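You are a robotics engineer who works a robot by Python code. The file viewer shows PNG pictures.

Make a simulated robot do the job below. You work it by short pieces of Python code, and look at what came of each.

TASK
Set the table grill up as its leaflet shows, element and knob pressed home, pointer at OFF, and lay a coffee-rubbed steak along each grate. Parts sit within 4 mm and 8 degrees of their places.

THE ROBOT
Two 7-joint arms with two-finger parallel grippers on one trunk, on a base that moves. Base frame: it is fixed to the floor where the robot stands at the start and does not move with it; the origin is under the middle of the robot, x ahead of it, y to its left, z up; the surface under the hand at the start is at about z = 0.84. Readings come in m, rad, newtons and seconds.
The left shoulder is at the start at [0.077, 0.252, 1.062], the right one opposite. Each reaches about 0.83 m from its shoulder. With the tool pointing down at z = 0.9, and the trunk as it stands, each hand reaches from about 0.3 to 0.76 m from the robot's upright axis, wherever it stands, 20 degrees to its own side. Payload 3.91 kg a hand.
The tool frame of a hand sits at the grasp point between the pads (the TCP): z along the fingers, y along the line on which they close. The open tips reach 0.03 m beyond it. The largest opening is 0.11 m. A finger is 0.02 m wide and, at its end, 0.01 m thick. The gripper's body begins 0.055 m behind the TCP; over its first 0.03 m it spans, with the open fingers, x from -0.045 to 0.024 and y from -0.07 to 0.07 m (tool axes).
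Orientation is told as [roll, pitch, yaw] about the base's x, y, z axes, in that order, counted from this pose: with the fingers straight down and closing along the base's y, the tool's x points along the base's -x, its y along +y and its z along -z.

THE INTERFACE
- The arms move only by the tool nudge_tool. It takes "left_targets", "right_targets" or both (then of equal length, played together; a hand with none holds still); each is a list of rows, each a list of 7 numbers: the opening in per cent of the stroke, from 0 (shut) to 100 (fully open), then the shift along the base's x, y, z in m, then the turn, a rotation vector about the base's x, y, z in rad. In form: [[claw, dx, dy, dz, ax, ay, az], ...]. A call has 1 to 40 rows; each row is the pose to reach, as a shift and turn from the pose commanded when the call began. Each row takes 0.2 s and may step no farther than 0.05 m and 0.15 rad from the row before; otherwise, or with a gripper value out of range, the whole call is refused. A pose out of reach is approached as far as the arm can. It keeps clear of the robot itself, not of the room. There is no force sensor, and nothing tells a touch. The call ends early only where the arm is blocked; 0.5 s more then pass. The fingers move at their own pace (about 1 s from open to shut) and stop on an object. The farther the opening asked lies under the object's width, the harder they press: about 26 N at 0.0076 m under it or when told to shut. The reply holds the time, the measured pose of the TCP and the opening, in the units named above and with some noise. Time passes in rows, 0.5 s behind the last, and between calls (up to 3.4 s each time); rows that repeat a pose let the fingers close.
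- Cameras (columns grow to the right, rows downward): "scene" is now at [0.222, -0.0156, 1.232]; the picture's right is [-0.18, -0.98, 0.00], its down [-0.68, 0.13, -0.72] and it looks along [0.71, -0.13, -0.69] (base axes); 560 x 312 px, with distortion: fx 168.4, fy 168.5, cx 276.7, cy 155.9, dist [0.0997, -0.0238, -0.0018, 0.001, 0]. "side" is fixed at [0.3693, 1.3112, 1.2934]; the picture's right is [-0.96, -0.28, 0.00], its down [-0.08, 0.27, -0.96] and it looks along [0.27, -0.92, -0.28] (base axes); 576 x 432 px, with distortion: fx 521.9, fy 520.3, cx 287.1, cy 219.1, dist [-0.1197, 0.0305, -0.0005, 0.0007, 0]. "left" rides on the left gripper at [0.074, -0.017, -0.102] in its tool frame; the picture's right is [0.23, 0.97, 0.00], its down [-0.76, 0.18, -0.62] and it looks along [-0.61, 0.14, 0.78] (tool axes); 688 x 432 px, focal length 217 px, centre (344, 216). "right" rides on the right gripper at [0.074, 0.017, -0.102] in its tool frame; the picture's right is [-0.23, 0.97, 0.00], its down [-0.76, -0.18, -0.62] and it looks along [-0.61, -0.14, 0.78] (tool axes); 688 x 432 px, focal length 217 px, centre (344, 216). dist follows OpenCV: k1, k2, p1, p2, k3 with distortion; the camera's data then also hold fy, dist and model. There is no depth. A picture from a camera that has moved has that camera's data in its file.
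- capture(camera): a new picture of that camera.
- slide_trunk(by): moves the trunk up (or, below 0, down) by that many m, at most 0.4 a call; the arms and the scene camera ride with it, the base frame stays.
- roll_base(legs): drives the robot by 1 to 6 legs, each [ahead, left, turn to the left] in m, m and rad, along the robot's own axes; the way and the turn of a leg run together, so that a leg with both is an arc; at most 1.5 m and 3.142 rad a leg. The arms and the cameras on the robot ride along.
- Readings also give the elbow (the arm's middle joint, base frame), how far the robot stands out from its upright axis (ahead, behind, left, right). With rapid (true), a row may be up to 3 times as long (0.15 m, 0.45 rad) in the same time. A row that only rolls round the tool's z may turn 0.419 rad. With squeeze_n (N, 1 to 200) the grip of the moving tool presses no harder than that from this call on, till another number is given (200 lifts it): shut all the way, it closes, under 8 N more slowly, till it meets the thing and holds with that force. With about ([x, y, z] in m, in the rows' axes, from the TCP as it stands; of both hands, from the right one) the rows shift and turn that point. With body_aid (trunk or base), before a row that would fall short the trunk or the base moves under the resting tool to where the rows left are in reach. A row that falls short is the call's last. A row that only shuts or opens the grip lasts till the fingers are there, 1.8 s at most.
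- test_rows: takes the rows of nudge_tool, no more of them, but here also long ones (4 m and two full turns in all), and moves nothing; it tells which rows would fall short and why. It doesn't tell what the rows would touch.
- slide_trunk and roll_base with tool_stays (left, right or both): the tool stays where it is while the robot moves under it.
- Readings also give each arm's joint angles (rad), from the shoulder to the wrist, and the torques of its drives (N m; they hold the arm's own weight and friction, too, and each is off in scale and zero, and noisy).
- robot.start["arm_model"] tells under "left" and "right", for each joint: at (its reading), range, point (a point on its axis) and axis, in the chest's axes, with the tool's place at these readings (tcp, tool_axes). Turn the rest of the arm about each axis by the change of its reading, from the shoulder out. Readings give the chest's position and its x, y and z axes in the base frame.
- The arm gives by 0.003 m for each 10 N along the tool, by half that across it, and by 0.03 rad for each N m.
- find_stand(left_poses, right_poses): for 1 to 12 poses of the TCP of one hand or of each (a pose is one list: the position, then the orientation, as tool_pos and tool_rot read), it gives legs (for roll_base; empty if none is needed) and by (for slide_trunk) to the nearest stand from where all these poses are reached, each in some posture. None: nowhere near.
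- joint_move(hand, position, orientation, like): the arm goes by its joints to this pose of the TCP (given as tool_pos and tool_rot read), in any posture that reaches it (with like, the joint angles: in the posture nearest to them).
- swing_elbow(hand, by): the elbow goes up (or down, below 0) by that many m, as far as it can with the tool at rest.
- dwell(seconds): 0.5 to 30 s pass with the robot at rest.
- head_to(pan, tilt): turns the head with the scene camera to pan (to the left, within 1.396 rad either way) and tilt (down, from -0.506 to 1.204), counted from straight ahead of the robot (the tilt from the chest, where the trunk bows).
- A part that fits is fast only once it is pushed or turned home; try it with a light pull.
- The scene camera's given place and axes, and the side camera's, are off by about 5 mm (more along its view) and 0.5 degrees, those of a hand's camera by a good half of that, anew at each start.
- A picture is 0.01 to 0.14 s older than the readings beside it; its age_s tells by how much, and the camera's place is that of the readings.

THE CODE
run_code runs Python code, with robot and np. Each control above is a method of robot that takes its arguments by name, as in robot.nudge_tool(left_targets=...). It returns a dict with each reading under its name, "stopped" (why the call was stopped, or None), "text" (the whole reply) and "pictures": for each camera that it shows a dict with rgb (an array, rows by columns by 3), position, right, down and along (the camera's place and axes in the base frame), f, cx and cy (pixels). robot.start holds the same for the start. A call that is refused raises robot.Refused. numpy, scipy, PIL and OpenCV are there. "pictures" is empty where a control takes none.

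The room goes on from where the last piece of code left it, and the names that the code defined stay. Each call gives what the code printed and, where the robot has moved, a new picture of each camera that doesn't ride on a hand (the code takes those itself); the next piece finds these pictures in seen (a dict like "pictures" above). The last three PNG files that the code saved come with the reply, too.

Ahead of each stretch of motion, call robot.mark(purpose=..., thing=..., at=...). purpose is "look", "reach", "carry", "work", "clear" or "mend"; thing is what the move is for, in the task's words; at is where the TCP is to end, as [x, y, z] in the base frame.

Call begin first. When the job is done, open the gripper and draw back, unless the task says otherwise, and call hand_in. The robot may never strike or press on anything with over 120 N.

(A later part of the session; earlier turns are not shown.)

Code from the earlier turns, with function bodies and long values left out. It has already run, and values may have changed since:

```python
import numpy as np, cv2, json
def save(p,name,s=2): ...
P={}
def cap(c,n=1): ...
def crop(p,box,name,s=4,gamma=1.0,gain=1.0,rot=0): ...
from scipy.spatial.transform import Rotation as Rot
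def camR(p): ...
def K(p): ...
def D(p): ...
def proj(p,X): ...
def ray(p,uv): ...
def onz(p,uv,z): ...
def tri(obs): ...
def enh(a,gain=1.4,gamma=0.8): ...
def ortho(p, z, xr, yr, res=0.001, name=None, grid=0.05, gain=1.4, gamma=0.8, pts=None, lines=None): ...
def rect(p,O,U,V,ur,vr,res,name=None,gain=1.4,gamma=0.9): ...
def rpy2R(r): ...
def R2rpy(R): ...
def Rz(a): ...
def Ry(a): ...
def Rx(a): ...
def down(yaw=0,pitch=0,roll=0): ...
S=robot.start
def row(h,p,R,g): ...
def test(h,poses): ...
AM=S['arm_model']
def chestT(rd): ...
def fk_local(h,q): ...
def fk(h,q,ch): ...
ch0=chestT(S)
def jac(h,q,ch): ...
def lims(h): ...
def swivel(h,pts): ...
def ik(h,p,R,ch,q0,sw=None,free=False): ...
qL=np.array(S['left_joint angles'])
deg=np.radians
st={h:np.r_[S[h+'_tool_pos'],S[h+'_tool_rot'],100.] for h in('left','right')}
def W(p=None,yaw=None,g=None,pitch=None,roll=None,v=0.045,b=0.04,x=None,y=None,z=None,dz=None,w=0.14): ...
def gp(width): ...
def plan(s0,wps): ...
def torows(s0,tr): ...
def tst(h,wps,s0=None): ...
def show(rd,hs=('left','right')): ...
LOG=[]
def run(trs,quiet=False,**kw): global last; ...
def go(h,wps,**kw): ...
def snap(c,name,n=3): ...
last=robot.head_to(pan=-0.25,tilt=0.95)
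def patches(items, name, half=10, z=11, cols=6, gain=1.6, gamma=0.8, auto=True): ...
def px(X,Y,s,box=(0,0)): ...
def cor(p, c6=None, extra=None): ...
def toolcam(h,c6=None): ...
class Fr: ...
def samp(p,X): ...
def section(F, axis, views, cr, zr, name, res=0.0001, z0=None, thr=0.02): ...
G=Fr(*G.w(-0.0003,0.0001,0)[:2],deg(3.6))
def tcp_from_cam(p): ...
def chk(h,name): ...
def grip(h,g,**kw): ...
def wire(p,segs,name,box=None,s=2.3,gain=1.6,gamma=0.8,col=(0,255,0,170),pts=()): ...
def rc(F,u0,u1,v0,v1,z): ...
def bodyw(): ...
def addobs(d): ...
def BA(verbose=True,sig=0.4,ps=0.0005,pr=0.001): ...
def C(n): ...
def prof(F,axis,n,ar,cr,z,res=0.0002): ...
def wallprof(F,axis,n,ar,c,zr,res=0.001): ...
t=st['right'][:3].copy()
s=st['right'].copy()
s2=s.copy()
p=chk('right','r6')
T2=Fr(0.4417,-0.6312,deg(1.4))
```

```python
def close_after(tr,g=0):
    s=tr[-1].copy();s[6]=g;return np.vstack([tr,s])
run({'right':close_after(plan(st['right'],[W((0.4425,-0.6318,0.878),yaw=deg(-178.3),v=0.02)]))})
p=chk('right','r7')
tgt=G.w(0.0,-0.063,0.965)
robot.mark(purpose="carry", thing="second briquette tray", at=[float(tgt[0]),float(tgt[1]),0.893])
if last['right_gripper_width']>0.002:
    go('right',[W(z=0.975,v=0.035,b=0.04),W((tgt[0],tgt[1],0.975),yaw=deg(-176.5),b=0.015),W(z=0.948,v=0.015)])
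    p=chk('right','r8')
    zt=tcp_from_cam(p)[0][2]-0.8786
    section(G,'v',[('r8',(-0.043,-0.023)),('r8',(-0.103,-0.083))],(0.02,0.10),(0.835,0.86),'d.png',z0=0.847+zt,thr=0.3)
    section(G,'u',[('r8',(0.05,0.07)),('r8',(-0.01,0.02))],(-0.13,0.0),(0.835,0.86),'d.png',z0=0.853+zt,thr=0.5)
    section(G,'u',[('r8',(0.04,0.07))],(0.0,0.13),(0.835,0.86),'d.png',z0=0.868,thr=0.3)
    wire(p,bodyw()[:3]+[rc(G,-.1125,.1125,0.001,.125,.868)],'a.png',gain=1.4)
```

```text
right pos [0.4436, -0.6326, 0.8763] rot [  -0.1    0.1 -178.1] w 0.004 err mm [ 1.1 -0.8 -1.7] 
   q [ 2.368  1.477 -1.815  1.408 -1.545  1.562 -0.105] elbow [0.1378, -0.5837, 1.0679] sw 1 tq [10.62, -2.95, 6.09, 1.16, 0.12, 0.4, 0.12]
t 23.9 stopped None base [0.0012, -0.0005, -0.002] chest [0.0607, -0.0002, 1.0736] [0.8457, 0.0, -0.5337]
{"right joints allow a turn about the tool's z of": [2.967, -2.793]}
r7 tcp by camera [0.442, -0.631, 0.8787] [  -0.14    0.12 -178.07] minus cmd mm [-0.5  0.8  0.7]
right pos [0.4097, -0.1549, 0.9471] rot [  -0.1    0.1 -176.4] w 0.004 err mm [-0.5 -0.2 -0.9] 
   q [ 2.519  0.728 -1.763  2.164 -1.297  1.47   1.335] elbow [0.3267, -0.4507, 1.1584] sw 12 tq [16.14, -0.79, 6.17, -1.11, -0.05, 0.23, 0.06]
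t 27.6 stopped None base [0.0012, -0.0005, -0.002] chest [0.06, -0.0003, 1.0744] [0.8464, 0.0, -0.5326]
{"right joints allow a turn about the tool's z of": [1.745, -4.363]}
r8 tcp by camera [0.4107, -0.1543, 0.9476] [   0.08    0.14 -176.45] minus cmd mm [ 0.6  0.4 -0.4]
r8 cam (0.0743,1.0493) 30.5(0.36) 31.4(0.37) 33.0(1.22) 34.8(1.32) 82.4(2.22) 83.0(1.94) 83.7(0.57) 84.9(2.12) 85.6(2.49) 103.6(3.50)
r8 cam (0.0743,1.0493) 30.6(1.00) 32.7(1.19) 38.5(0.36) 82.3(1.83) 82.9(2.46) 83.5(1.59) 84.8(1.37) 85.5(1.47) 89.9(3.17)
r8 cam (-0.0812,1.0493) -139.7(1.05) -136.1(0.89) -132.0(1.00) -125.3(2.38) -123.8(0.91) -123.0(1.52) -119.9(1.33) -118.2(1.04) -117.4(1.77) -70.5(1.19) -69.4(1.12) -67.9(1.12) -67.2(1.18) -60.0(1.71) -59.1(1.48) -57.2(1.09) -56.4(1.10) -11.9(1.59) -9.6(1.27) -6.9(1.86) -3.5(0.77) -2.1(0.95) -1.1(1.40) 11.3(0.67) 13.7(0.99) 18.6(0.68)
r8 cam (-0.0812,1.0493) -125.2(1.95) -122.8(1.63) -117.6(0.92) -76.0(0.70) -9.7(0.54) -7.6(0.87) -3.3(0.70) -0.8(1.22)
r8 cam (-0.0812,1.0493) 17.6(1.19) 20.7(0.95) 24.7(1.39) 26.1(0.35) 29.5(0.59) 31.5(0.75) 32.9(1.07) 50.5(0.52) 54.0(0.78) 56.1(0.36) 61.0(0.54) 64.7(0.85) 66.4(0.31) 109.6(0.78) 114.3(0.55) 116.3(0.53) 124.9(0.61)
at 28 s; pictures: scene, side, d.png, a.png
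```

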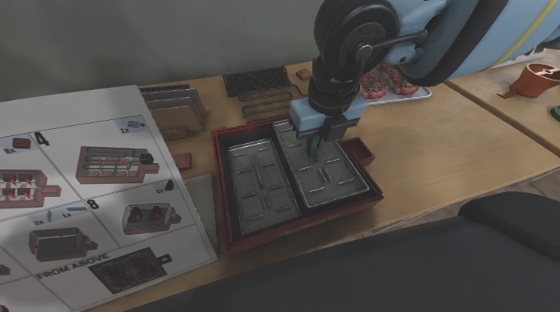

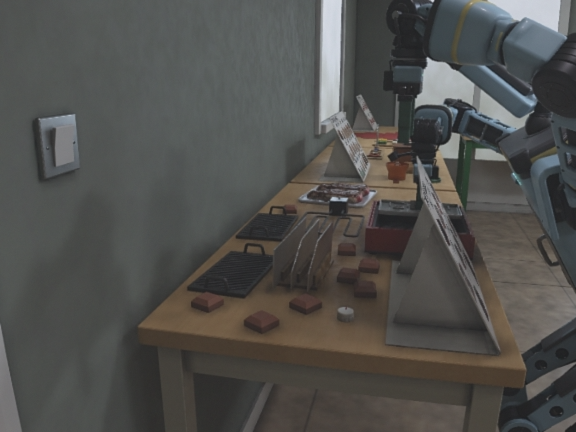

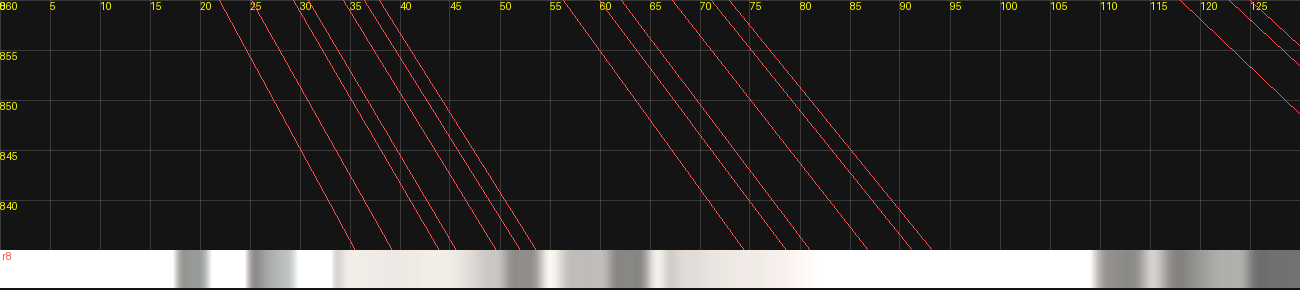

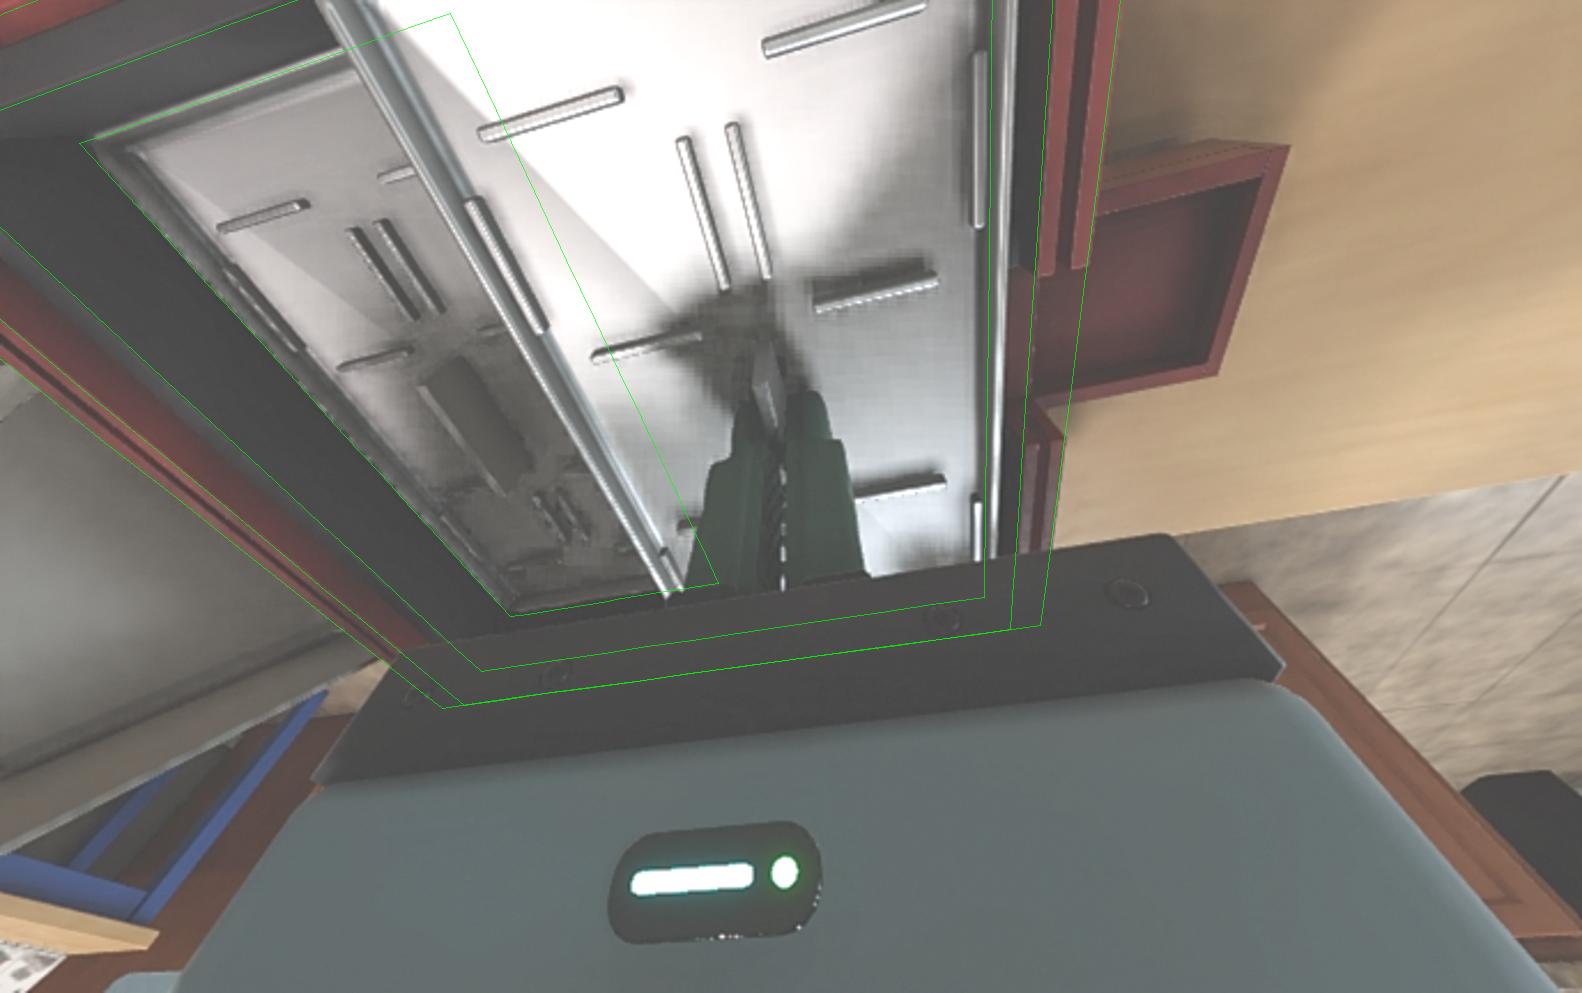

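```python
t=st['right'][:3].copy()
go('right',[W((t[0]+0.0007,t[1],0.893),v=0.012)])
p=chk('right','r9')
print(np.abs(P['r9']['rgb'][20:150,250:400].astype(float)-P['r8']['rgb'][20:150,250:400]).mean())
section(G,'v',[('r9',(-0.043,-0.023)),('r9',(0.023,0.043)),('r9',(0.083,0.103))],(0.02,0.10),(0.835,0.86),'d.png',z0=0.862,thr=0.3)
section(G,'u',[('r9',(0.05,0.07)),('r9',(-0.01,0.02))],(-0.13,0.13),(0.835,0.86),'d.png',z0=0.868,thr=0.5)
wire(p,bodyw()[:3]+[rc(G,-.1125,.1125,0.001,.125,.868),rc(G,-.1125,.1125,-0.001,-.125,.868)],'a.png',gain=1.4)
```

```text
right pos [0.41, -0.1561, 0.8926] rot [  -0.1    0.1 -176.4] w 0.004 err mm [-0.9 -1.4 -0.4] 
   q [ 2.433  0.723 -1.843  2.19  -1.431  1.386  1.363] elbow [0.3364, -0.4514, 1.1366] sw 13 tq [15.74, 0.63, 6.48, -0.03, -0.09, 0.28, -0.06]
t 29.1 stopped None base [0.0012, -0.0005, -0.002] chest [0.0601, -0.0004, 1.0742] [0.8463, 0.0, -0.5327]
{"right joints allow a turn about the tool's z of": [1.571, -4.363]}
r9 tcp by camera [0.4104, -0.154, 0.8929] [  -0.01    0.19 -176.46] minus cmd mm [-0.4  0.7 -0.1]
7.489145299145299
r9 cam (0.0739,0.9946) 31.3(0.34) 32.9(1.06) 34.8(1.24) 82.1(2.33) 82.8(2.03) 83.5(0.59) 84.6(2.19) 85.3(2.65) 103.2(3.39)
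r9 cam (0.0739,0.9946) 31.9(0.73) 34.5(0.75) 36.0(0.41) 82.8(0.55) 83.5(1.50) 84.3(0.43) 85.5(1.18) 86.3(0.44) 109.3(0.45) 113.2(1.07) 114.4(1.76) 118.1(1.29)
r9 cam (0.0739,0.9946) 31.9(0.47) 35.9(0.66) 82.8(0.82) 83.5(1.03) 84.2(0.51) 85.4(0.91) 86.1(0.94) 108.1(1.07)
r9 cam (-0.0810,0.9946) -70.1(1.56) -69.1(1.43) -67.6(1.03) -66.9(1.31) -59.7(1.93) -58.6(1.66) -56.9(1.06) -56.2(1.20) -11.8(1.70) -9.3(1.22) -6.8(1.92) -3.4(0.66) -2.1(1.08) -0.7(1.75) 2.7(0.65) 4.1(1.24) 5.0(0.88) 5.8(0.63) 6.7(0.76) 48.8(0.51) 53.7(0.90) 56.3(0.75) 59.0(0.52) 64.3(1.05) 65.9(0.63) 106.4(0.86) 113.0(0.57) 115.3(0.73) 126.0(0.90)
r9 cam (-0.0810,0.9946) -132.3(0.51) -123.2(0.89) -122.0(0.51) -75.6(0.68) -9.6(0.63) -7.6(0.74) -2.9(0.70) -0.6(1.32) 2.8(0.71) 5.1(0.92) 85.6(0.58) 126.0(0.74)
at 29 s; pictures: scene, side, a.png
```

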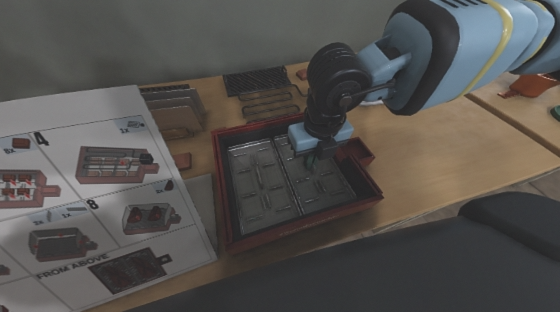

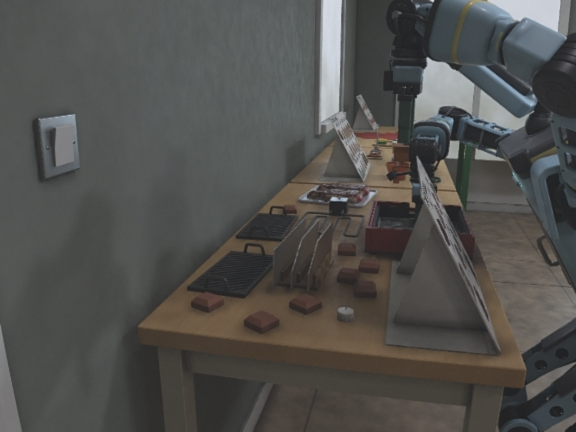

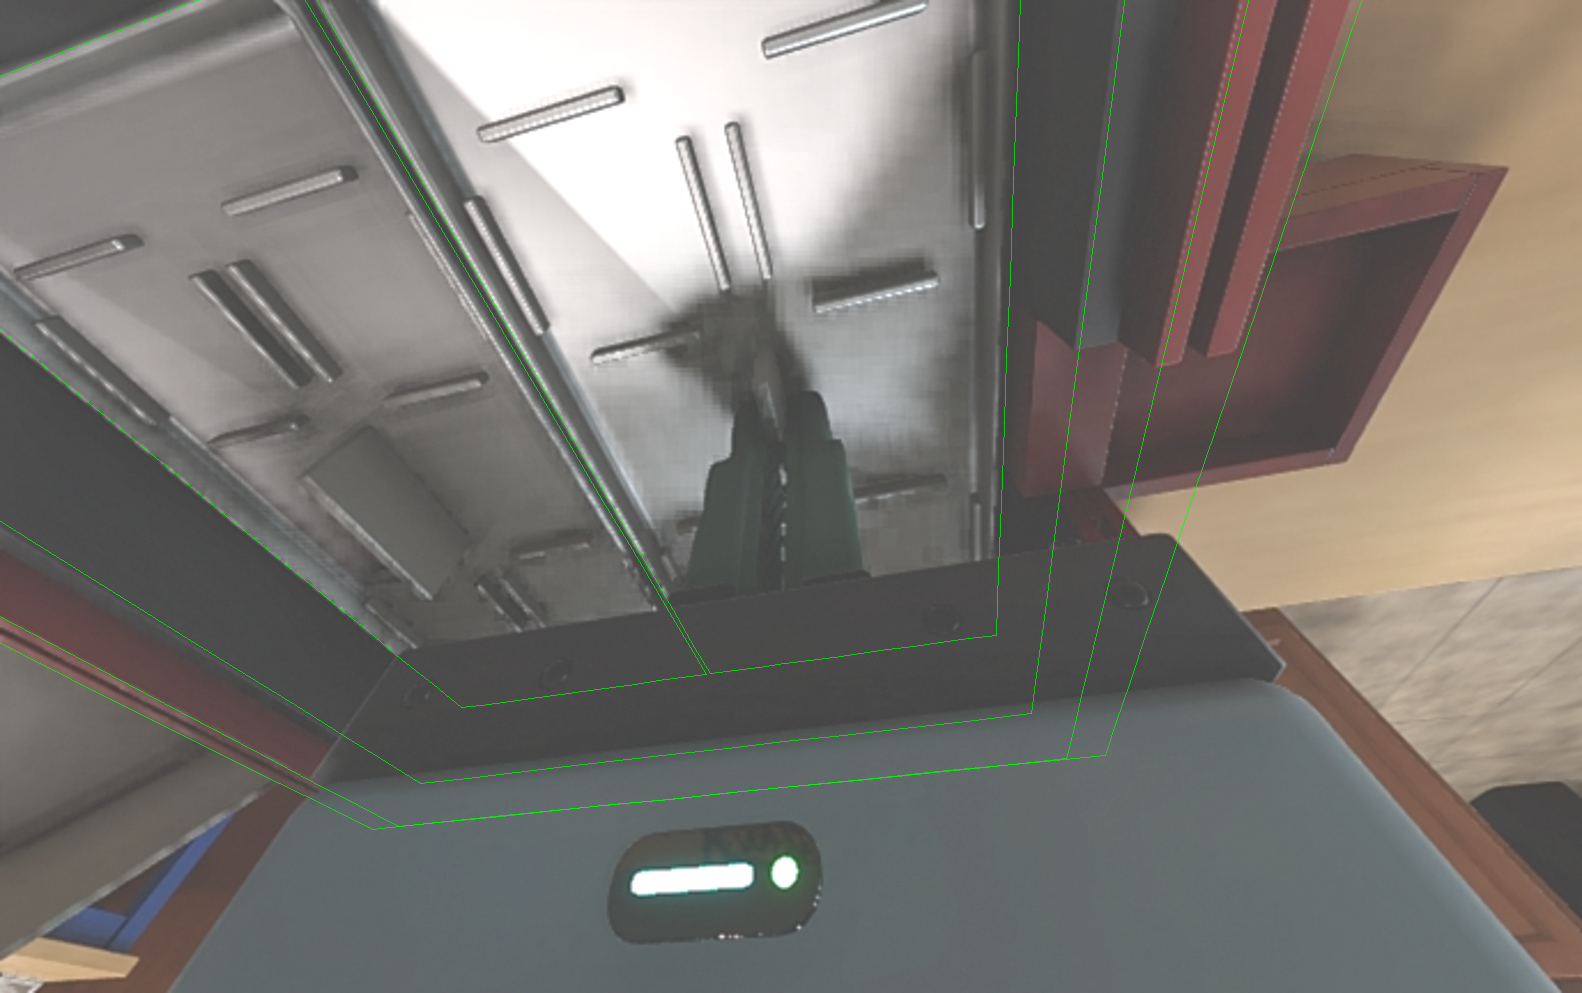

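```python
def follow(h,q,s0,tr,ch,Wt=None,sub=3,lam=0.01,null=None):
    q=np.array(q,float);lo,hi=lims(h);out=[];prev=s0;Wt=np.ones(7) if Wt is None else Wt;errs=[]
    for s in tr:
        for k in range(1,sub+1):
            t=prev+(s-prev)*k/sub;R=rpy2R(t[3:6])
            for it in range(2):
                p,Rc,J,_=jac(h,q,ch);e=np.r_[t[:3]-p,Rot.from_matrix(R@Rc.T).as_rotvec()]
                w=Wt.copy()
                for _ in range(3):
                    Ji=(w[:,None]*J.T)@np.linalg.inv((J*w)@J.T+lam**2*np.eye(6));dq=Ji@e
                    if null is not None and it==0: dq=dq+(np.eye(7)-Ji@J)@null(q)/sub
                    bad=((q+dq<lo+0.02)&(dq<0))|((q+dq>hi-0.02)&(dq>0))
                    if not (bad&(w>0)).any(): break
                    w[bad]=0
                q=np.clip(q+dq,lo,hi)
        prev=s;out.append(q.copy());errs.append(np.linalg.norm(fk(h,q,ch)[0]-s[:3]))
    return np.array(out),np.array(errs)
for h,s0,q0,tr,q1,ch in LOG:
    qs,e=follow(h,q0,s0,tr,ch)
    f=lambda q:np.degrees(swivel(h,fk(h,q,ch)[2]))
    print(len(tr),'sw0 %.1f real %.1f model %.1f'%(f(q0),f(q1),f(qs[-1])),q1-qs[-1])
ortho(C('left0'),0.85,(0.44,0.86),(0.0,0.56),0.0004,'a.png',grid=0.02,gain=1.8)
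ortho(C('r4'),0.85,(0.46,0.58),(0.08,0.30),0.0002,'b.png',grid=0.01,gain=1.5)
```

```text
13 sw0 -2.9 real 1.7 model -0.4 [ 0.057  0.002 -0.069  0.003  0.017 -0.034 -0.015]
12 sw0 1.7 real -3.1 model -2.9 [-0.013  0.     0.016  0.    -0.001  0.004  0.005]
6 sw0 -3.2 real 3.8 model 3.7 [ 0.012 -0.001 -0.012 -0.003  0.003  0.003  0.001]
13 sw0 3.8 real 20.7 model 20.4 [ 0.006  0.001 -0.005 -0.001  0.005 -0.005 -0.009]
7 sw0 20.8 real 20.7 model 21.3 [-0.008  0.005  0.01   0.001 -0.004  0.011 -0.005]
3 sw0 20.7 real 20.6 model 20.7 [ 0.     0.     0.003 -0.001  0.004  0.002  0.001]
18 sw0 20.6 real -4.1 model -2.8 [-0.124  0.003  0.142 -0.007 -0.012  0.016 -0.005]
5 sw0 -4.1 real 1.3 model 1.5 [-0.022  0.002  0.026 -0.002 -0.     0.002 -0.006]
16 sw0 1.2 real 12.0 model 8.7 [ 0.063 -0.006 -0.075  0.003  0.019 -0.053 -0.01 ]
6 sw0 12.0 real 13.1 model 12.8 [ 0.006  0.003 -0.007  0.005 -0.003 -0.004  0.001]
at 29 s; pictures: a.png, b.png
```

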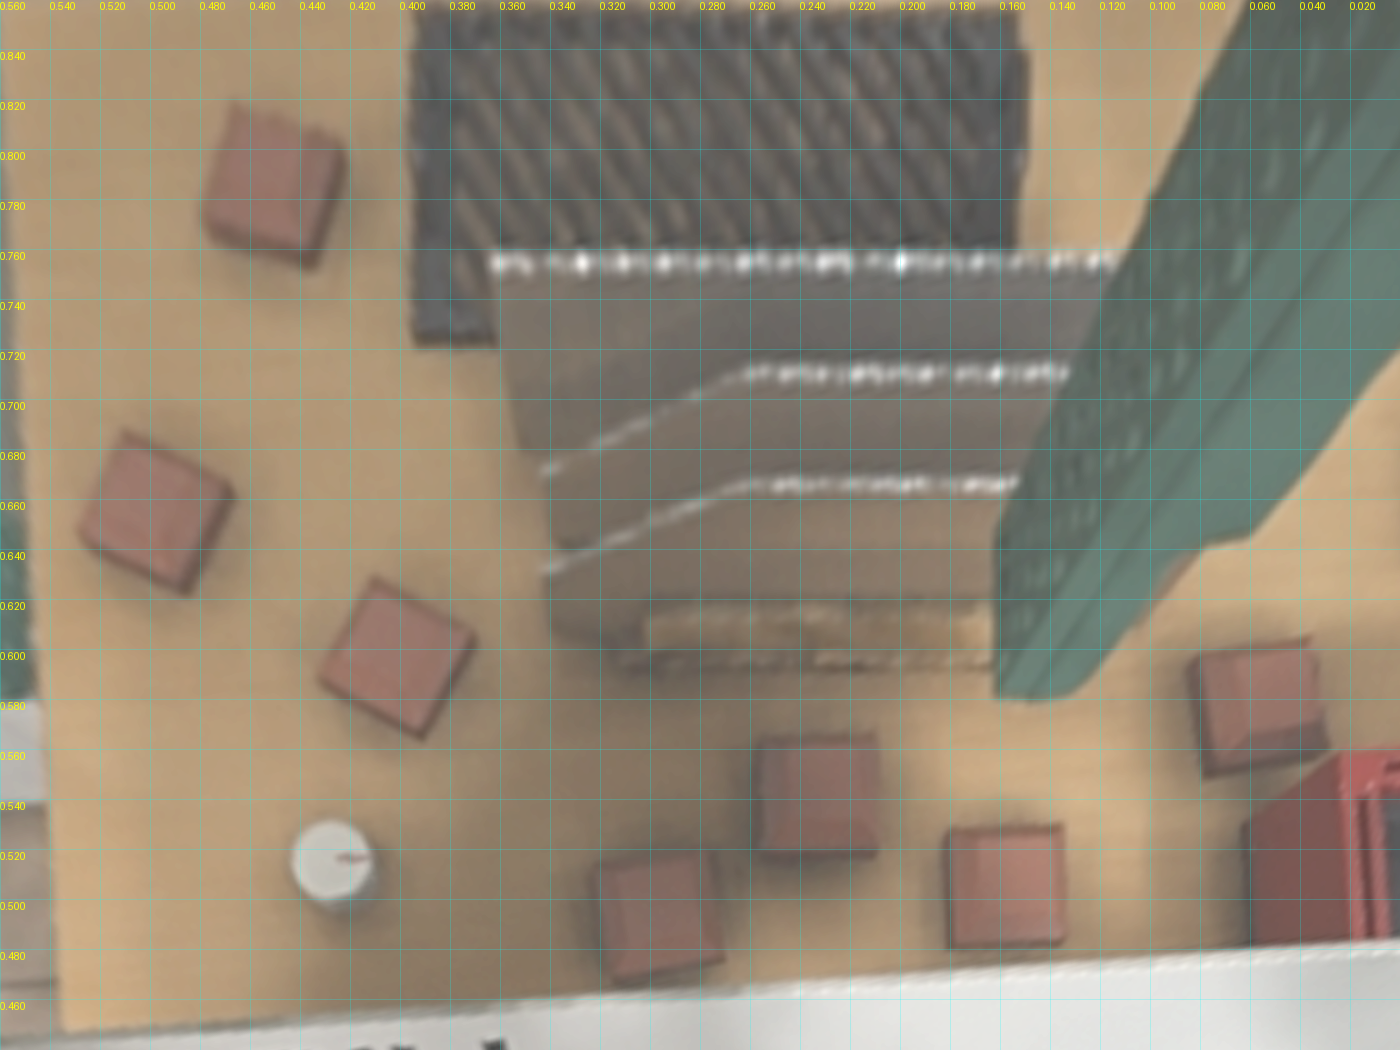

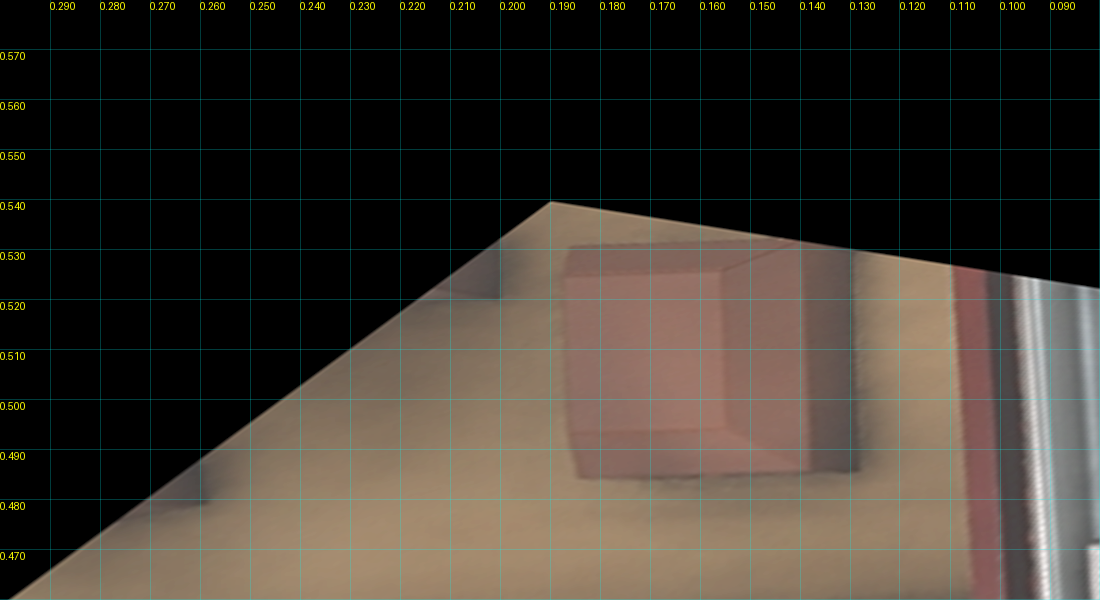

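```python
snap('scene','s5',3);snap('side','side5',4)
def skel(p,rd,name,box,s,rads=(0.04,0.06)):
    segs=[]
    for h in('left','right'):
        t,R,pts,axs=fk(h,rd[h+'_joint angles'],chestT(rd));segs.append(np.array([pts[1],pts[3],pts[4],pts[5],t]))
        for a,b in((pts[1],pts[3]),(pts[4],pts[5])):
            n=(b-a)/np.linalg.norm(b-a)
            for r_ in rads:
              for sg in(1,-1):
                L=[]
                for f in np.linspace(-0.2,1.1,8):
                    c=a+(b-a)*f;m=np.cross(n,c-p['position']);m/=np.linalg.norm(m);L.append(c+sg*r_*m)
                segs.append(np.array(L))
        m1=np.cross([0,0,1],pts[5]-p['position']);m1/=np.linalg.norm(m1);m2=np.cross(m1,pts[5]-p['position']);m2/=np.linalg.norm(m2)
        segs.append(np.array([pts[5]+0.045*(np.cos(a)*m1+np.sin(a)*m2) for a in np.linspace(0,2*np.pi,25)]))
    wire(p,segs,name,box,s,gain=2)
skel(C('s5'),last,'a.png',(240,0,560,220),4.5)
skel(C('side5'),last,'b.png',(360,0,576,240),5)
```

```text
at 29 s; pictures: a.png, b.png
```

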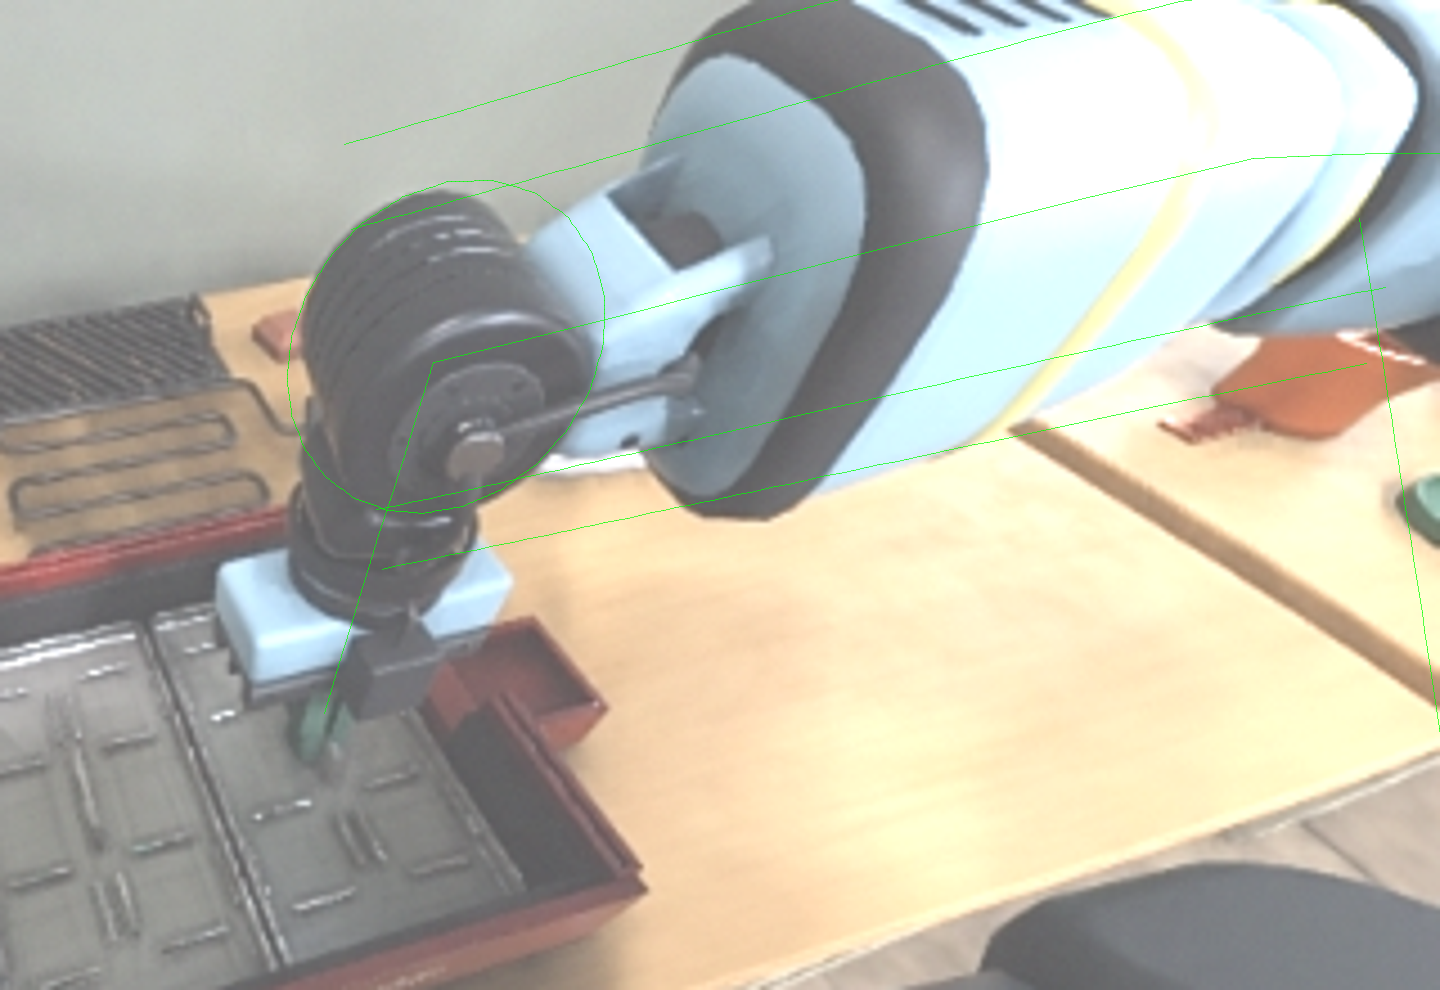

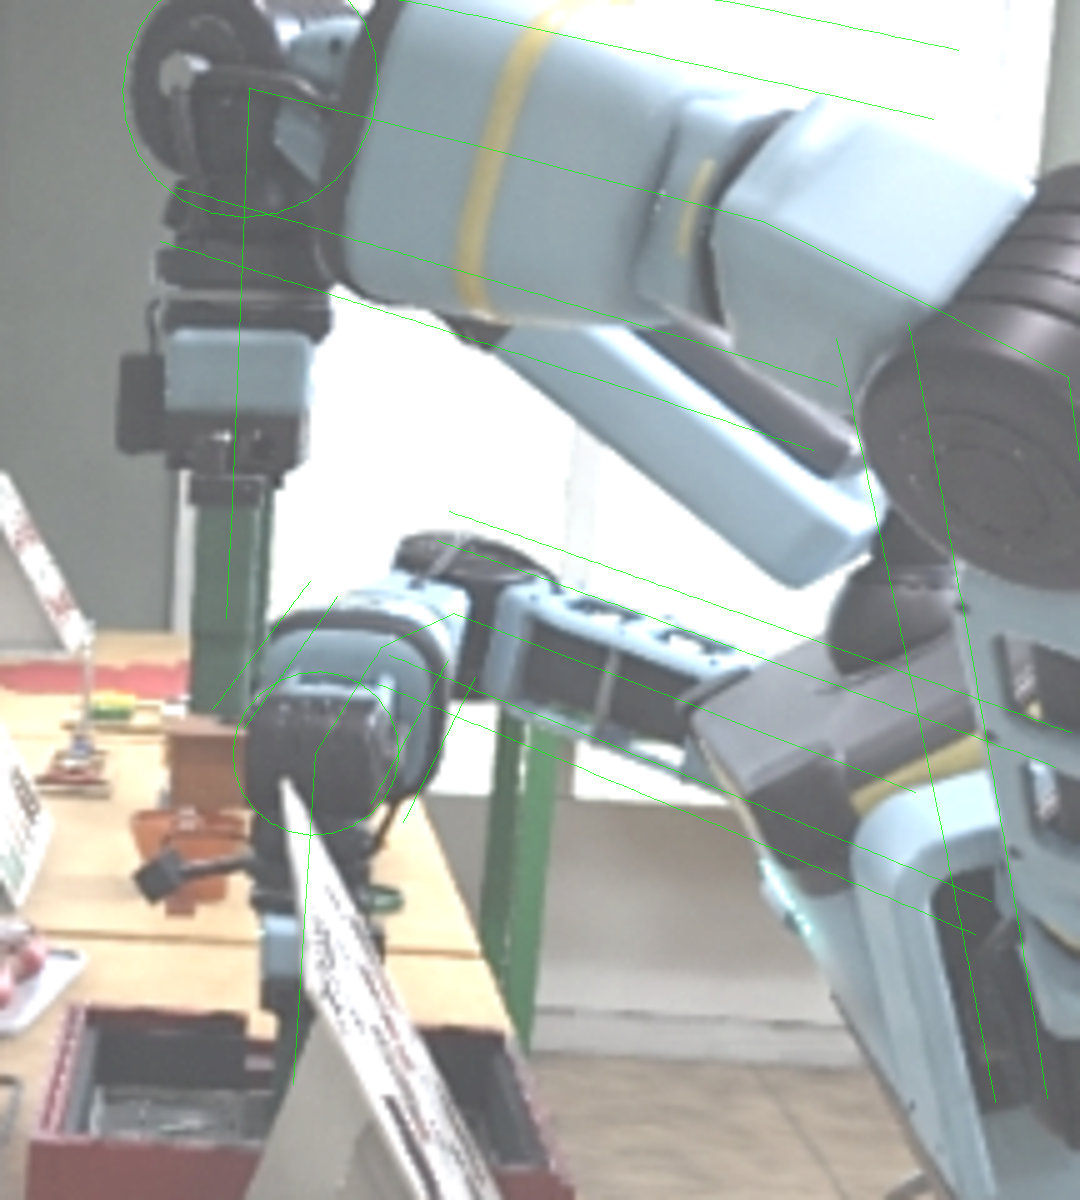

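```python
TL,e=tri([(C('left0'),(544.6,148.3)),(C('leaf'),(239.6,64))]);print(TL,e)
TR,e=tri([(C('left0'),(37,60)),(C('leaf'),(437,151.2)),(C('scene'),(164.5,130.5)),(C('right0'),(655,108)),(C('s1'),px(382,235,2.8)),(C('side0'),px(1148,65,4,(130,140)))]);print(TR,e)
BR=onz(C('s1'),px(608,722,2.8),0.842);BL=onz(C('side0'),px(1478,855,4,(130,140)),0.842);print(BR,BL)
g1=onz(C('r4'),px(311,303,2.3),0.843);g2=onz(C('side0'),px(1056,730,4,(130,140)),0.843);print(g1,g2)
def quad(a,b,c,d,step=0.012):
    a,b,c,d=map(np.array,(a,b,c,d));n=int(np.linalg.norm(b-a)/step)+2;m=int(np.linalg.norm(d-a)/step)+2
    u,v=np.meshgrid(np.linspace(0,1,n),np.linspace(0,1,m));u=u.ravel()[:,None];v=v.ravel()[:,None]
    return (a*(1-u)+b*u)*(1-v)+(d*(1-u)+c*u)*v
def onboard(y,z):
    f=(y-TR[1])/(TL[1]-TR[1]);t=TR+(TL-TR)*f;b=BR+(BL-BR)*f;return b+(t-b)*(z-b[2])/(t[2]-b[2])
OBS={'leaflet':np.vstack([quad(TL,TR,BR,BL)]+[quad(onboard(g[1],0.845),g,onboard(g[1],1.04),onboard(g[1],1.04)) for g in(g1,g2)]),
 'rack':np.vstack([quad((x,0.11,0.85),(x,0.36,0.85),(x,0.36,0.935),(x,0.11,0.935),0.02) for x in(0.615,0.655,0.695)]),
 'rim':np.vstack([G.w(np.linspace(-.13,.135,20),v,0.9145) for v in(-.14,.14)]+[G.w(u,np.linspace(-.14,.14,20),0.9145) for u in(-.127,.128)]),
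 'table':quad((0.22,0.55,0.84),(0.28,-0.78,0.84),(0.9,-0.75,0.84),(0.88,0.57,0.84),0.03)}
def sdbox(L,lo,hi):
    c=(np.array(lo)+hi)/2;e=(np.array(hi)-lo)/2;d=np.abs(L-c)-e
    return np.linalg.norm(np.maximum(d,0),axis=1)+np.minimum(d.max(1),0)
def sdcyl(X,a,b,r):
    n=b-a;l=np.linalg.norm(n);n=n/l;t=(X-a)@n;rad=np.linalg.norm(X-a-t[:,None]*n,axis=1)-r;ax=np.abs(t-l/2)-l/2
    return np.hypot(np.maximum(rad,0),np.maximum(ax,0))+np.minimum(np.maximum(rad,ax),0)
def sdcap(X,a,b,r):
    n=b-a;t=np.clip((X-a)@n/(n@n+1e-12),0,1);return np.linalg.norm(X-a-t[:,None]*n,axis=1)-r
def clear_parts(h,q,ch,X,w=0.07,fingers=True):
    t,R,pts,axs=fk(h,q,ch);wr=pts[5];n=(pts[4]-wr)/np.linalg.norm(pts[4]-wr);L=(X-t)@R;sy=1 if h=='right' else -1
    d={'wrist':sdcap(X,wr,wr+n*0.05,0.047),'fore':sdcyl(X,wr+n*0.065,wr+n*0.18,0.067),'fore2':sdcap(X,wr+n*0.18,pts[3],0.057),'elbow':sdcap(X,pts[3],pts[3],0.068),'upper':sdcap(X,pts[1],pts[3],0.06),
       'hand':np.minimum(sdbox(L,(-0.045,-0.07,-0.115),(0.03,0.07,-0.055)),sdcyl(X,t-R[:,2]*0.11,wr,0.042)),'cam':sdcap(L,np.array([0.03,0,-0.125]),np.array([0.083,0.02*sy,-0.113]),0.025)}
    if fingers: d['finger']=sdbox(np.c_[L[:,0],np.abs(L[:,1]),L[:,2]],(-0.011,w/2,-0.055),(0.011,w/2+0.016,0.03))
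    return {k:v.min() for k,v in d.items()}
def clearance(h,q,ch,names=('leaflet',),w=0.07):
    best=(9,'','')
    for nme in names:
        d=clear_parts(h,q,ch,OBS[nme],w,fingers=nme in('leaflet','rack'));k=min(d,key=d.get)
        if d[k]<best[0]: best=(d[k],nme,k)
    return best
wire(C('side5'),[[TL,TR,BR,BL,TL],[g1,onboard(g1[1],1.04)],[g2,onboard(g2[1],1.04)]],'a.png',(330,130,540,380),4)
BQ={1:(0.579,0.058,8),2:(0.507,0.161,2),3:(0.543,0.234,2),4:(0.495,0.298,9),5:(0.598,0.402,-31),6:(0.657,0.498,-27),7:(0.786,0.451,-20),8:(0.83,-0.28,15)}
def chest_at(x,y,th,dz=0,dx=0,pitch=32.25):
    Cb=Rz(th);return np.array([x,y,0])+Cb@np.array([0.06+dx,0,1.073+dz]),Cb@Ry(deg(pitch))
def scan(h,p,R,ch,q0,sws=(0,20,40,60,75,90)):
    out=[];q=q0.copy()
    for sw in sws:
        q,e=ik(h,np.array(p),R,ch,q,deg(sw));ok=e<0.01 and abs(np.degrees(swivel(h,fk(h,q,ch)[2]))-sw)<3
        out.append('%d:%s'%(sw,'%.0f'%(clearance(h,q,ch)[0]*1000) if ok else 'x'))
    return ' '.join(out)
for nm,ch in(('now',chest_at(0,0,0)),('up',chest_at(0.05,0,0,0.185,-0.03,15))):
    print(nm)
    for k in(2,3,4,5,6): print(' L B',k,scan('left',[*BQ[k][:2],0.873],down(deg(90)),ch,qL))
    for u in(-0.058,0.058):
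        for v in(0.0945,0.032,-0.032,-0.0945): print(' L pocket',u,v,scan('left',G.w(u,v,0.892),down(deg(90)),ch,qL))
```

```text
[0.387 0.503 1.106] [array([-0.4,  0.2]), array([-0.1, -0. ])]
[0.417 0.084 1.105] [array([2. , 1.4]), array([3.1, 0.5]), array([-0.6,  0.7]), array([-0.2, -2.6]), array([-1.7, -0.4]), array([-0.5, -0.2])]
[0.272 0.077 0.842] [0.241 0.488 0.842]
[0.444 0.171 0.843] [0.424 0.419 0.843]
now
 L B 2 0:-58 20:-37 40:x 60:x 75:x 90:x
 L B 3 0:-52 20:-41 40:x 60:x 75:x 90:x
 L B 4 0:-53 20:-44 40:-33 60:x 75:x 90:x
 L B 5 0:-53 20:-51 40:-13 60:x 75:x 90:x
 L B 6 0:-56 20:-55 40:-51 60:x 75:x 90:x
 L pocket -0.058 0.0945 0:x 20:x 40:x 60:x 75:x 90:x
 L pocket -0.058 0.032 0:x 20:x 40:x 60:x 75:x 90:x
 L pocket -0.058 -0.032 0:x 20:x 40:x 60:x 75:x 90:x
 L pocket -0.058 -0.0945 0:x 20:x 40:x 60:x 75:x 90:x
 L pocket 0.058 0.0945 0:x 20:x 40:x 60:x 75:x 90:x
 L pocket 0.058 0.032 0:x 20:x 40:x 60:x 75:x 90:x
 L pocket 0.058 -0.032 0:x 20:x 40:x 60:x 75:x 90:x
 L pocket 0.058 -0.0945 0:x 20:x 40:x 60:x 75:x 90:x
up
 L B 2 0:x 20:x 40:x 60:x 75:x 90:x
 L B 3 0:x 20:x 40:x 60:x 75:x 90:x
 L B 4 0:x 20:x 40:1 60:x 75:x 90:x
 L B 5 0:x 20:x 40:x 60:64 75:x 90:x
 L B 6 0:x 20:x 40:x 60:x 75:x 90:x
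 L pocket -0.058 0.0945 0:x 20:x 40:x 60:x 75:x 90:x
 L pocket -0.058 0.032 0:x 20:x 40:x 60:x 75:x 90:x
 L pocket -0.058 -0.032 0:x 20:x 40:x 60:x 75:x 90:x
 L pocket -0.058 -0.0945 0:x 20:x 40:x 60:x 75:x 90:x
 L pocket 0.058 0.0945 0:x 20:x 40:x 60:x 75:x 90:x
 L pocket 0.058 0.032 0:x 20:x 40:x 60:x 75:x 90:x
 L pocket 0.058 -0.032 0:x 20:x 40:x 60:x 75:x 90:x
 L pocket 0.058 -0.0945 0:x 20:x 40:x 60:x 75:x 90:x
at 29 s; pictures: a.png
```

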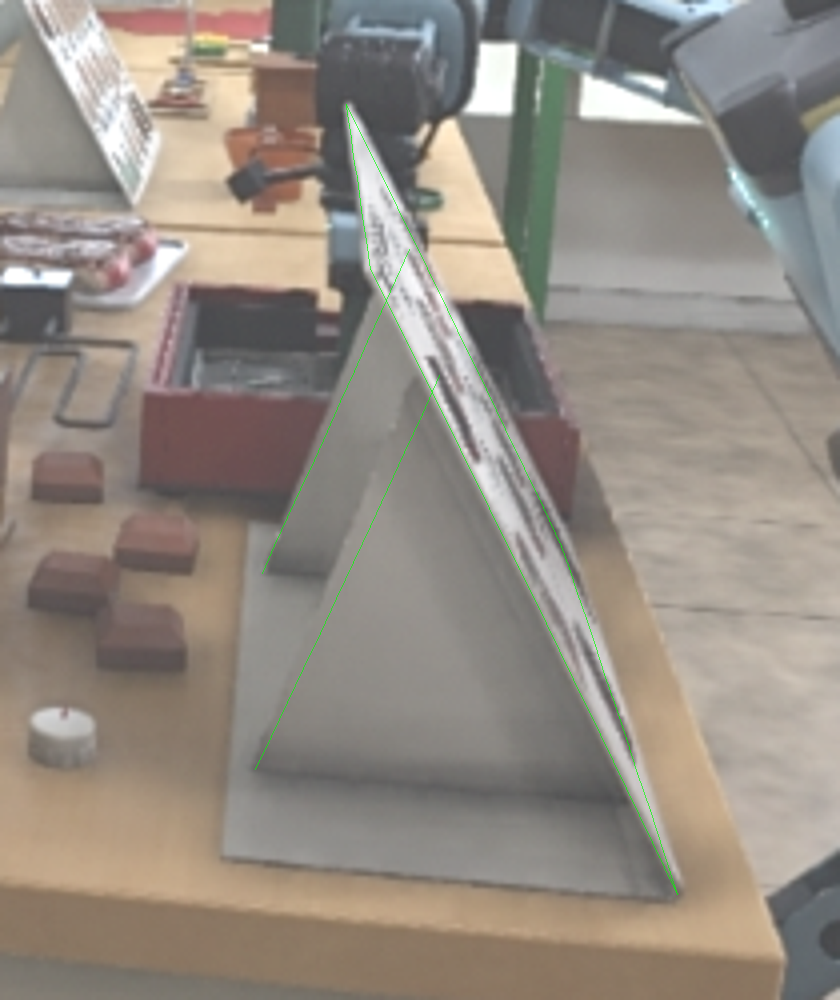

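```python
def rotm(a,t):
    Kx=np.array([[0,-a[2],a[1]],[a[2],0,-a[0]],[-a[1],a[0],0]]);return np.eye(3)+np.sin(t)*Kx+(1-np.cos(t))*Kx@Kx
AX={h:np.array(AM[h]['axis'])/np.linalg.norm(AM[h]['axis'],axis=1,keepdims=True) for h in AM if h in('left','right')}
PT={h:np.array(AM[h]['point']) for h in AX};AT={h:np.array(AM[h]['at']) for h in AX};TC={h:np.array(AM[h]['tcp']) for h in AX}
def orth(M): u,s,vt=np.linalg.svd(M);return u@vt
TA={h:orth(np.array(AM[h]['tool_axes']).T) for h in AX}
def fk_local(h,q):
    R=np.eye(3);t=np.zeros(3);pts=np.zeros((7,3));axs=np.zeros((7,3))
    for i in range(7):
        a=AX[h][i];p=PT[h][i];pts[i]=R@p+t;axs[i]=R@a;Ri=rotm(a,q[i]-AT[h][i]);t=t+R@(p-Ri@p);R=R@Ri
    return R@TC[h]+t,R@TA[h],pts,axs
def cr(a,b): return np.array([a[1]*b[2]-a[2]*b[1],a[2]*b[0]-a[0]*b[2],a[0]*b[1]-a[1]*b[0]])
def sp1(a,u,v):
    u=u-a*(a@u);v=v-a*(a@v);return np.arctan2(a@cr(u,v),u@v)
def dec3(a1,a2,a3,R):
    u=a3;v=R@a3;c=a1@a2;al=(c*(a2@u)-a1@v)/(c*c-1);be=(c*(a1@v)-a2@u)/(c*c-1);n=cr(a1,a2);g2=(1-al*al-be*be-2*al*be*c)/(n@n)
    if g2<0: return []
    o=[]
    for g in(np.sqrt(g2),-np.sqrt(g2)):
        z=al*a1+be*a2+g*n;t2=sp1(a2,u,z);t1=sp1(a1,z,v);M=(rotm(a1,t1)@rotm(a2,t2)).T@R;o.append((t1,t2,sp1(a3,a2,M@a2)))
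    return o
def wrapq(q,lo,hi,m=0.0):
    q=(q-(lo+hi)/2+np.pi)%(2*np.pi)-np.pi+(lo+hi)/2;return q,min((q-lo).min(),(hi-q).min())
def aik(h,p,R,ch,sw,margin=0.03):
    c,Cm=ch;lo,hi=lims(h);A=AX[h];s=PT[h][1];e0=PT[h][3];w0=PT[h][5]
    Rl=Cm.T@R@TA[h].T;wl=Cm.T@(np.asarray(p)-c)+Rl@(w0-TC[h]);d=np.linalg.norm(wl-s)
    a=A[3];u=w0-e0;v=s-e0;up=u-a*(a@u);vp=v-a*(a@v);d2=d*d-(a@(u-v))**2;cs=(up@up+vp@vp-d2)/(2*np.linalg.norm(up)*np.linalg.norm(vp))
    if abs(cs)>1: return []
    out=[]
    for sg in(1,-1):
        t4=sp1(a,u,v)+sg*np.arccos(cs);q4=(AT[h][3]+t4+np.pi)%(2*np.pi)-np.pi
        if not(lo[3]+0.25<q4<hi[3]-margin): continue
        R4=rotm(a,t4);n0=(e0+R4@u-s)/d;b0=(e0-s)-n0*(n0@(e0-s));b0/=np.linalg.norm(b0)
        n=(wl-s)/d;Z=Cm.T[:,2];upv=Z-n*(n@Z);upv/=np.linalg.norm(upv);ou=cr(upv,n)*(1 if h=='left' else -1);b=np.cos(sw)*ou+np.sin(sw)*upv
        R3=np.array([n,b,cr(n,b)]).T@np.array([n0,b0,cr(n0,b0)])
        Rw=(R3@R4).T@Rl
        for i,t in enumerate(dec3(A[0],A[1],A[2],R3)):
            for j,t2 in enumerate(dec3(A[4],A[5],A[6],Rw)):
                q,m=wrapq(AT[h]+np.r_[t,t4,t2],lo,hi)
                if m>margin: out.append(q)
    return out
print(aik('left',S['left_tool_pos'],down(),ch0,deg(21.5)))
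def scan(h,p,R,ch,sws=(0,20,40,55,70,85,100)):
    out=[]
    for sw in sws:
        qs=aik(h,p,R,ch,deg(sw))
        out.append('%d:%s'%(sw,'%.0f%s'%(clearance(h,qs[0],ch)[0]*1000,''.join(sorted({'A' if q[1]<np.pi/2 else 'B' for q in qs}))) if qs else 'x'))
    return ' '.join(out)
for nm,ch in(('now',chest_at(0,0,0)),('up, same bow',chest_at(0.03,0,0,0.185,0,32)),('up, less bow',chest_at(0.08,0,0,0.185,-0.03,10))):
    print(nm)
    for k in(2,3,4,5,6): print(' L B',k,scan('left',[*BQ[k][:2],0.873],down(deg(90)),ch))
    for u in(-0.058,0.058):
        for v in(0.0945,0.032,-0.032,-0.0945): print(' L pocket',u,v,scan('left',G.w(u,v,0.892),down(deg(90)),ch))
```

```text
[array([ 0.22 ,  2.367,  0.847,  1.606,  2.352, -1.82 ,  0.616]), array([ 0.22 ,  2.367,  0.847,  1.606, -0.79 ,  1.821, -2.525])]
now
 L B 2 0:-58AB 20:-37A 40:-15A 55:x 70:x 85:x 100:x
 L B 3 0:-52AB 20:-41AB 40:-7A 55:x 70:x 85:x 100:x
 L B 4 0:-53AB 20:-44AB 40:-33B 55:x 70:x 85:x 100:x
 L B 5 0:-53AB 20:-51AB 40:-13AB 55:x 70:x 85:x 100:x
 L B 6 0:-56AB 20:-55AB 40:-51AB 55:x 70:x 85:x 100:x
 L pocket -0.058 0.0945 0:-57A 20:-28A 40:2A 55:19A 70:x 85:x 100:x
 L pocket -0.058 0.032 0:-58A 20:-23A 40:11A 55:41A 70:x 85:x 100:x
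 L pocket -0.058 -0.032 0:-59A 20:-20A 40:35A 55:65A 70:x 85:x 100:x
 L pocket -0.058 -0.0945 0:-55A 20:-14A 40:x 55:x 70:x 85:x 100:x
 L pocket 0.058 0.0945 0:-55A 20:-36A 40:-31A 55:-22A 70:x 85:x 100:x
 L pocket 0.058 0.032 0:-56A 20:-34A 40:-20A 55:-1A 70:19A 85:x 100:x
 L pocket 0.058 -0.032 0:-57A 20:-38A 40:0A 55:25A 70:x 85:x 100:x
 L pocket 0.058 -0.0945 0:-52A 20:-27A 40:x 55:x 70:x 85:x 100:x
up, same bow
 L B 2 0:-32A 20:7A 40:12A 55:x 70:x 85:x 100:x
 L B 3 0:-35A 20:12AB 40:39A 55:x 70:x 85:x 100:x
 L B 4 0:-50A 20:-24AB 40:2AB 55:x 70:x 85:x 100:x
 L B 5 0:-37A 20:9A 40:41AB 55:62B 70:x 85:x 100:x
 L B 6 0:-20A 20:0A 40:17A 55:27A 70:x 85:x 100:x
 L pocket -0.058 0.0945 0:-43A 20:-25A 40:-0A 55:19A 70:x 85:x 100:x
 L pocket -0.058 0.032 0:-40A 20:-9A 40:33A 55:x 70:x 85:x 100:x
 L pocket -0.058 -0.032 0:-26A 20:27A 40:x 55:x 70:x 85:x 100:x
 L pocket -0.058 -0.0945 0:-9A 20:x 40:x 55:x 70:x 85:x 100:x
 L pocket 0.058 0.0945 0:-26A 20:-16A 40:-6A 55:1A 70:x 85:x 100:x
 L pocket 0.058 0.032 0:-23A 20:-2A 40:22A 55:38A 70:x 85:x 100:x
 L pocket 0.058 -0.032 0:-16A 20:21A 40:49A 55:x 70:x 85:x 100:x
 L pocket 0.058 -0.0945 0:-9A 20:x 40:x 55:x 70:x 85:x 100:x
up, less bow
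 L B 2 0:-23A 20:12A 40:12A 55:x 70:x 85:x 100:x
 L B 3 0:-29A 20:21A 40:47A 55:x 70:x 85:x 100:x
 L B 4 0:-54A 20:-18A 40:x 55:x 70:x 85:x 100:x
 L B 5 0:-34A 20:16A 40:50A 55:x 70:x 85:x 100:x
 L B 6 0:-19A 20:12A 40:40A 55:x 70:x 85:x 100:x
 L pocket -0.058 0.0945 0:-48A 20:-30A 40:-1A 55:19A 70:x 85:x 100:x
 L pocket -0.058 0.032 0:-39A 20:-6A 40:36A 55:x 70:x 85:x 100:x
 L pocket -0.058 -0.032 0:-24A 20:32A 40:x 55:x 70:x 85:x 100:x
 L pocket -0.058 -0.0945 0:x 20:x 40:x 55:x 70:x 85:x 100:x
 L pocket 0.058 0.0945 0:-20A 20:-10A 40:-2A 55:6A 70:x 85:x 100:x
 L pocket 0.058 0.032 0:-13A 20:7A 40:29A 55:43A 70:x 85:x 100:x
 L pocket 0.058 -0.032 0:-2A 20:27A 40:58A 55:x 70:x 85:x 100:x
 L pocket 0.058 -0.0945 0:-9A 20:x 40:x 55:x 70:x 85:x 100:x
at 29 s; pictures: none, as the robot has not moved
```

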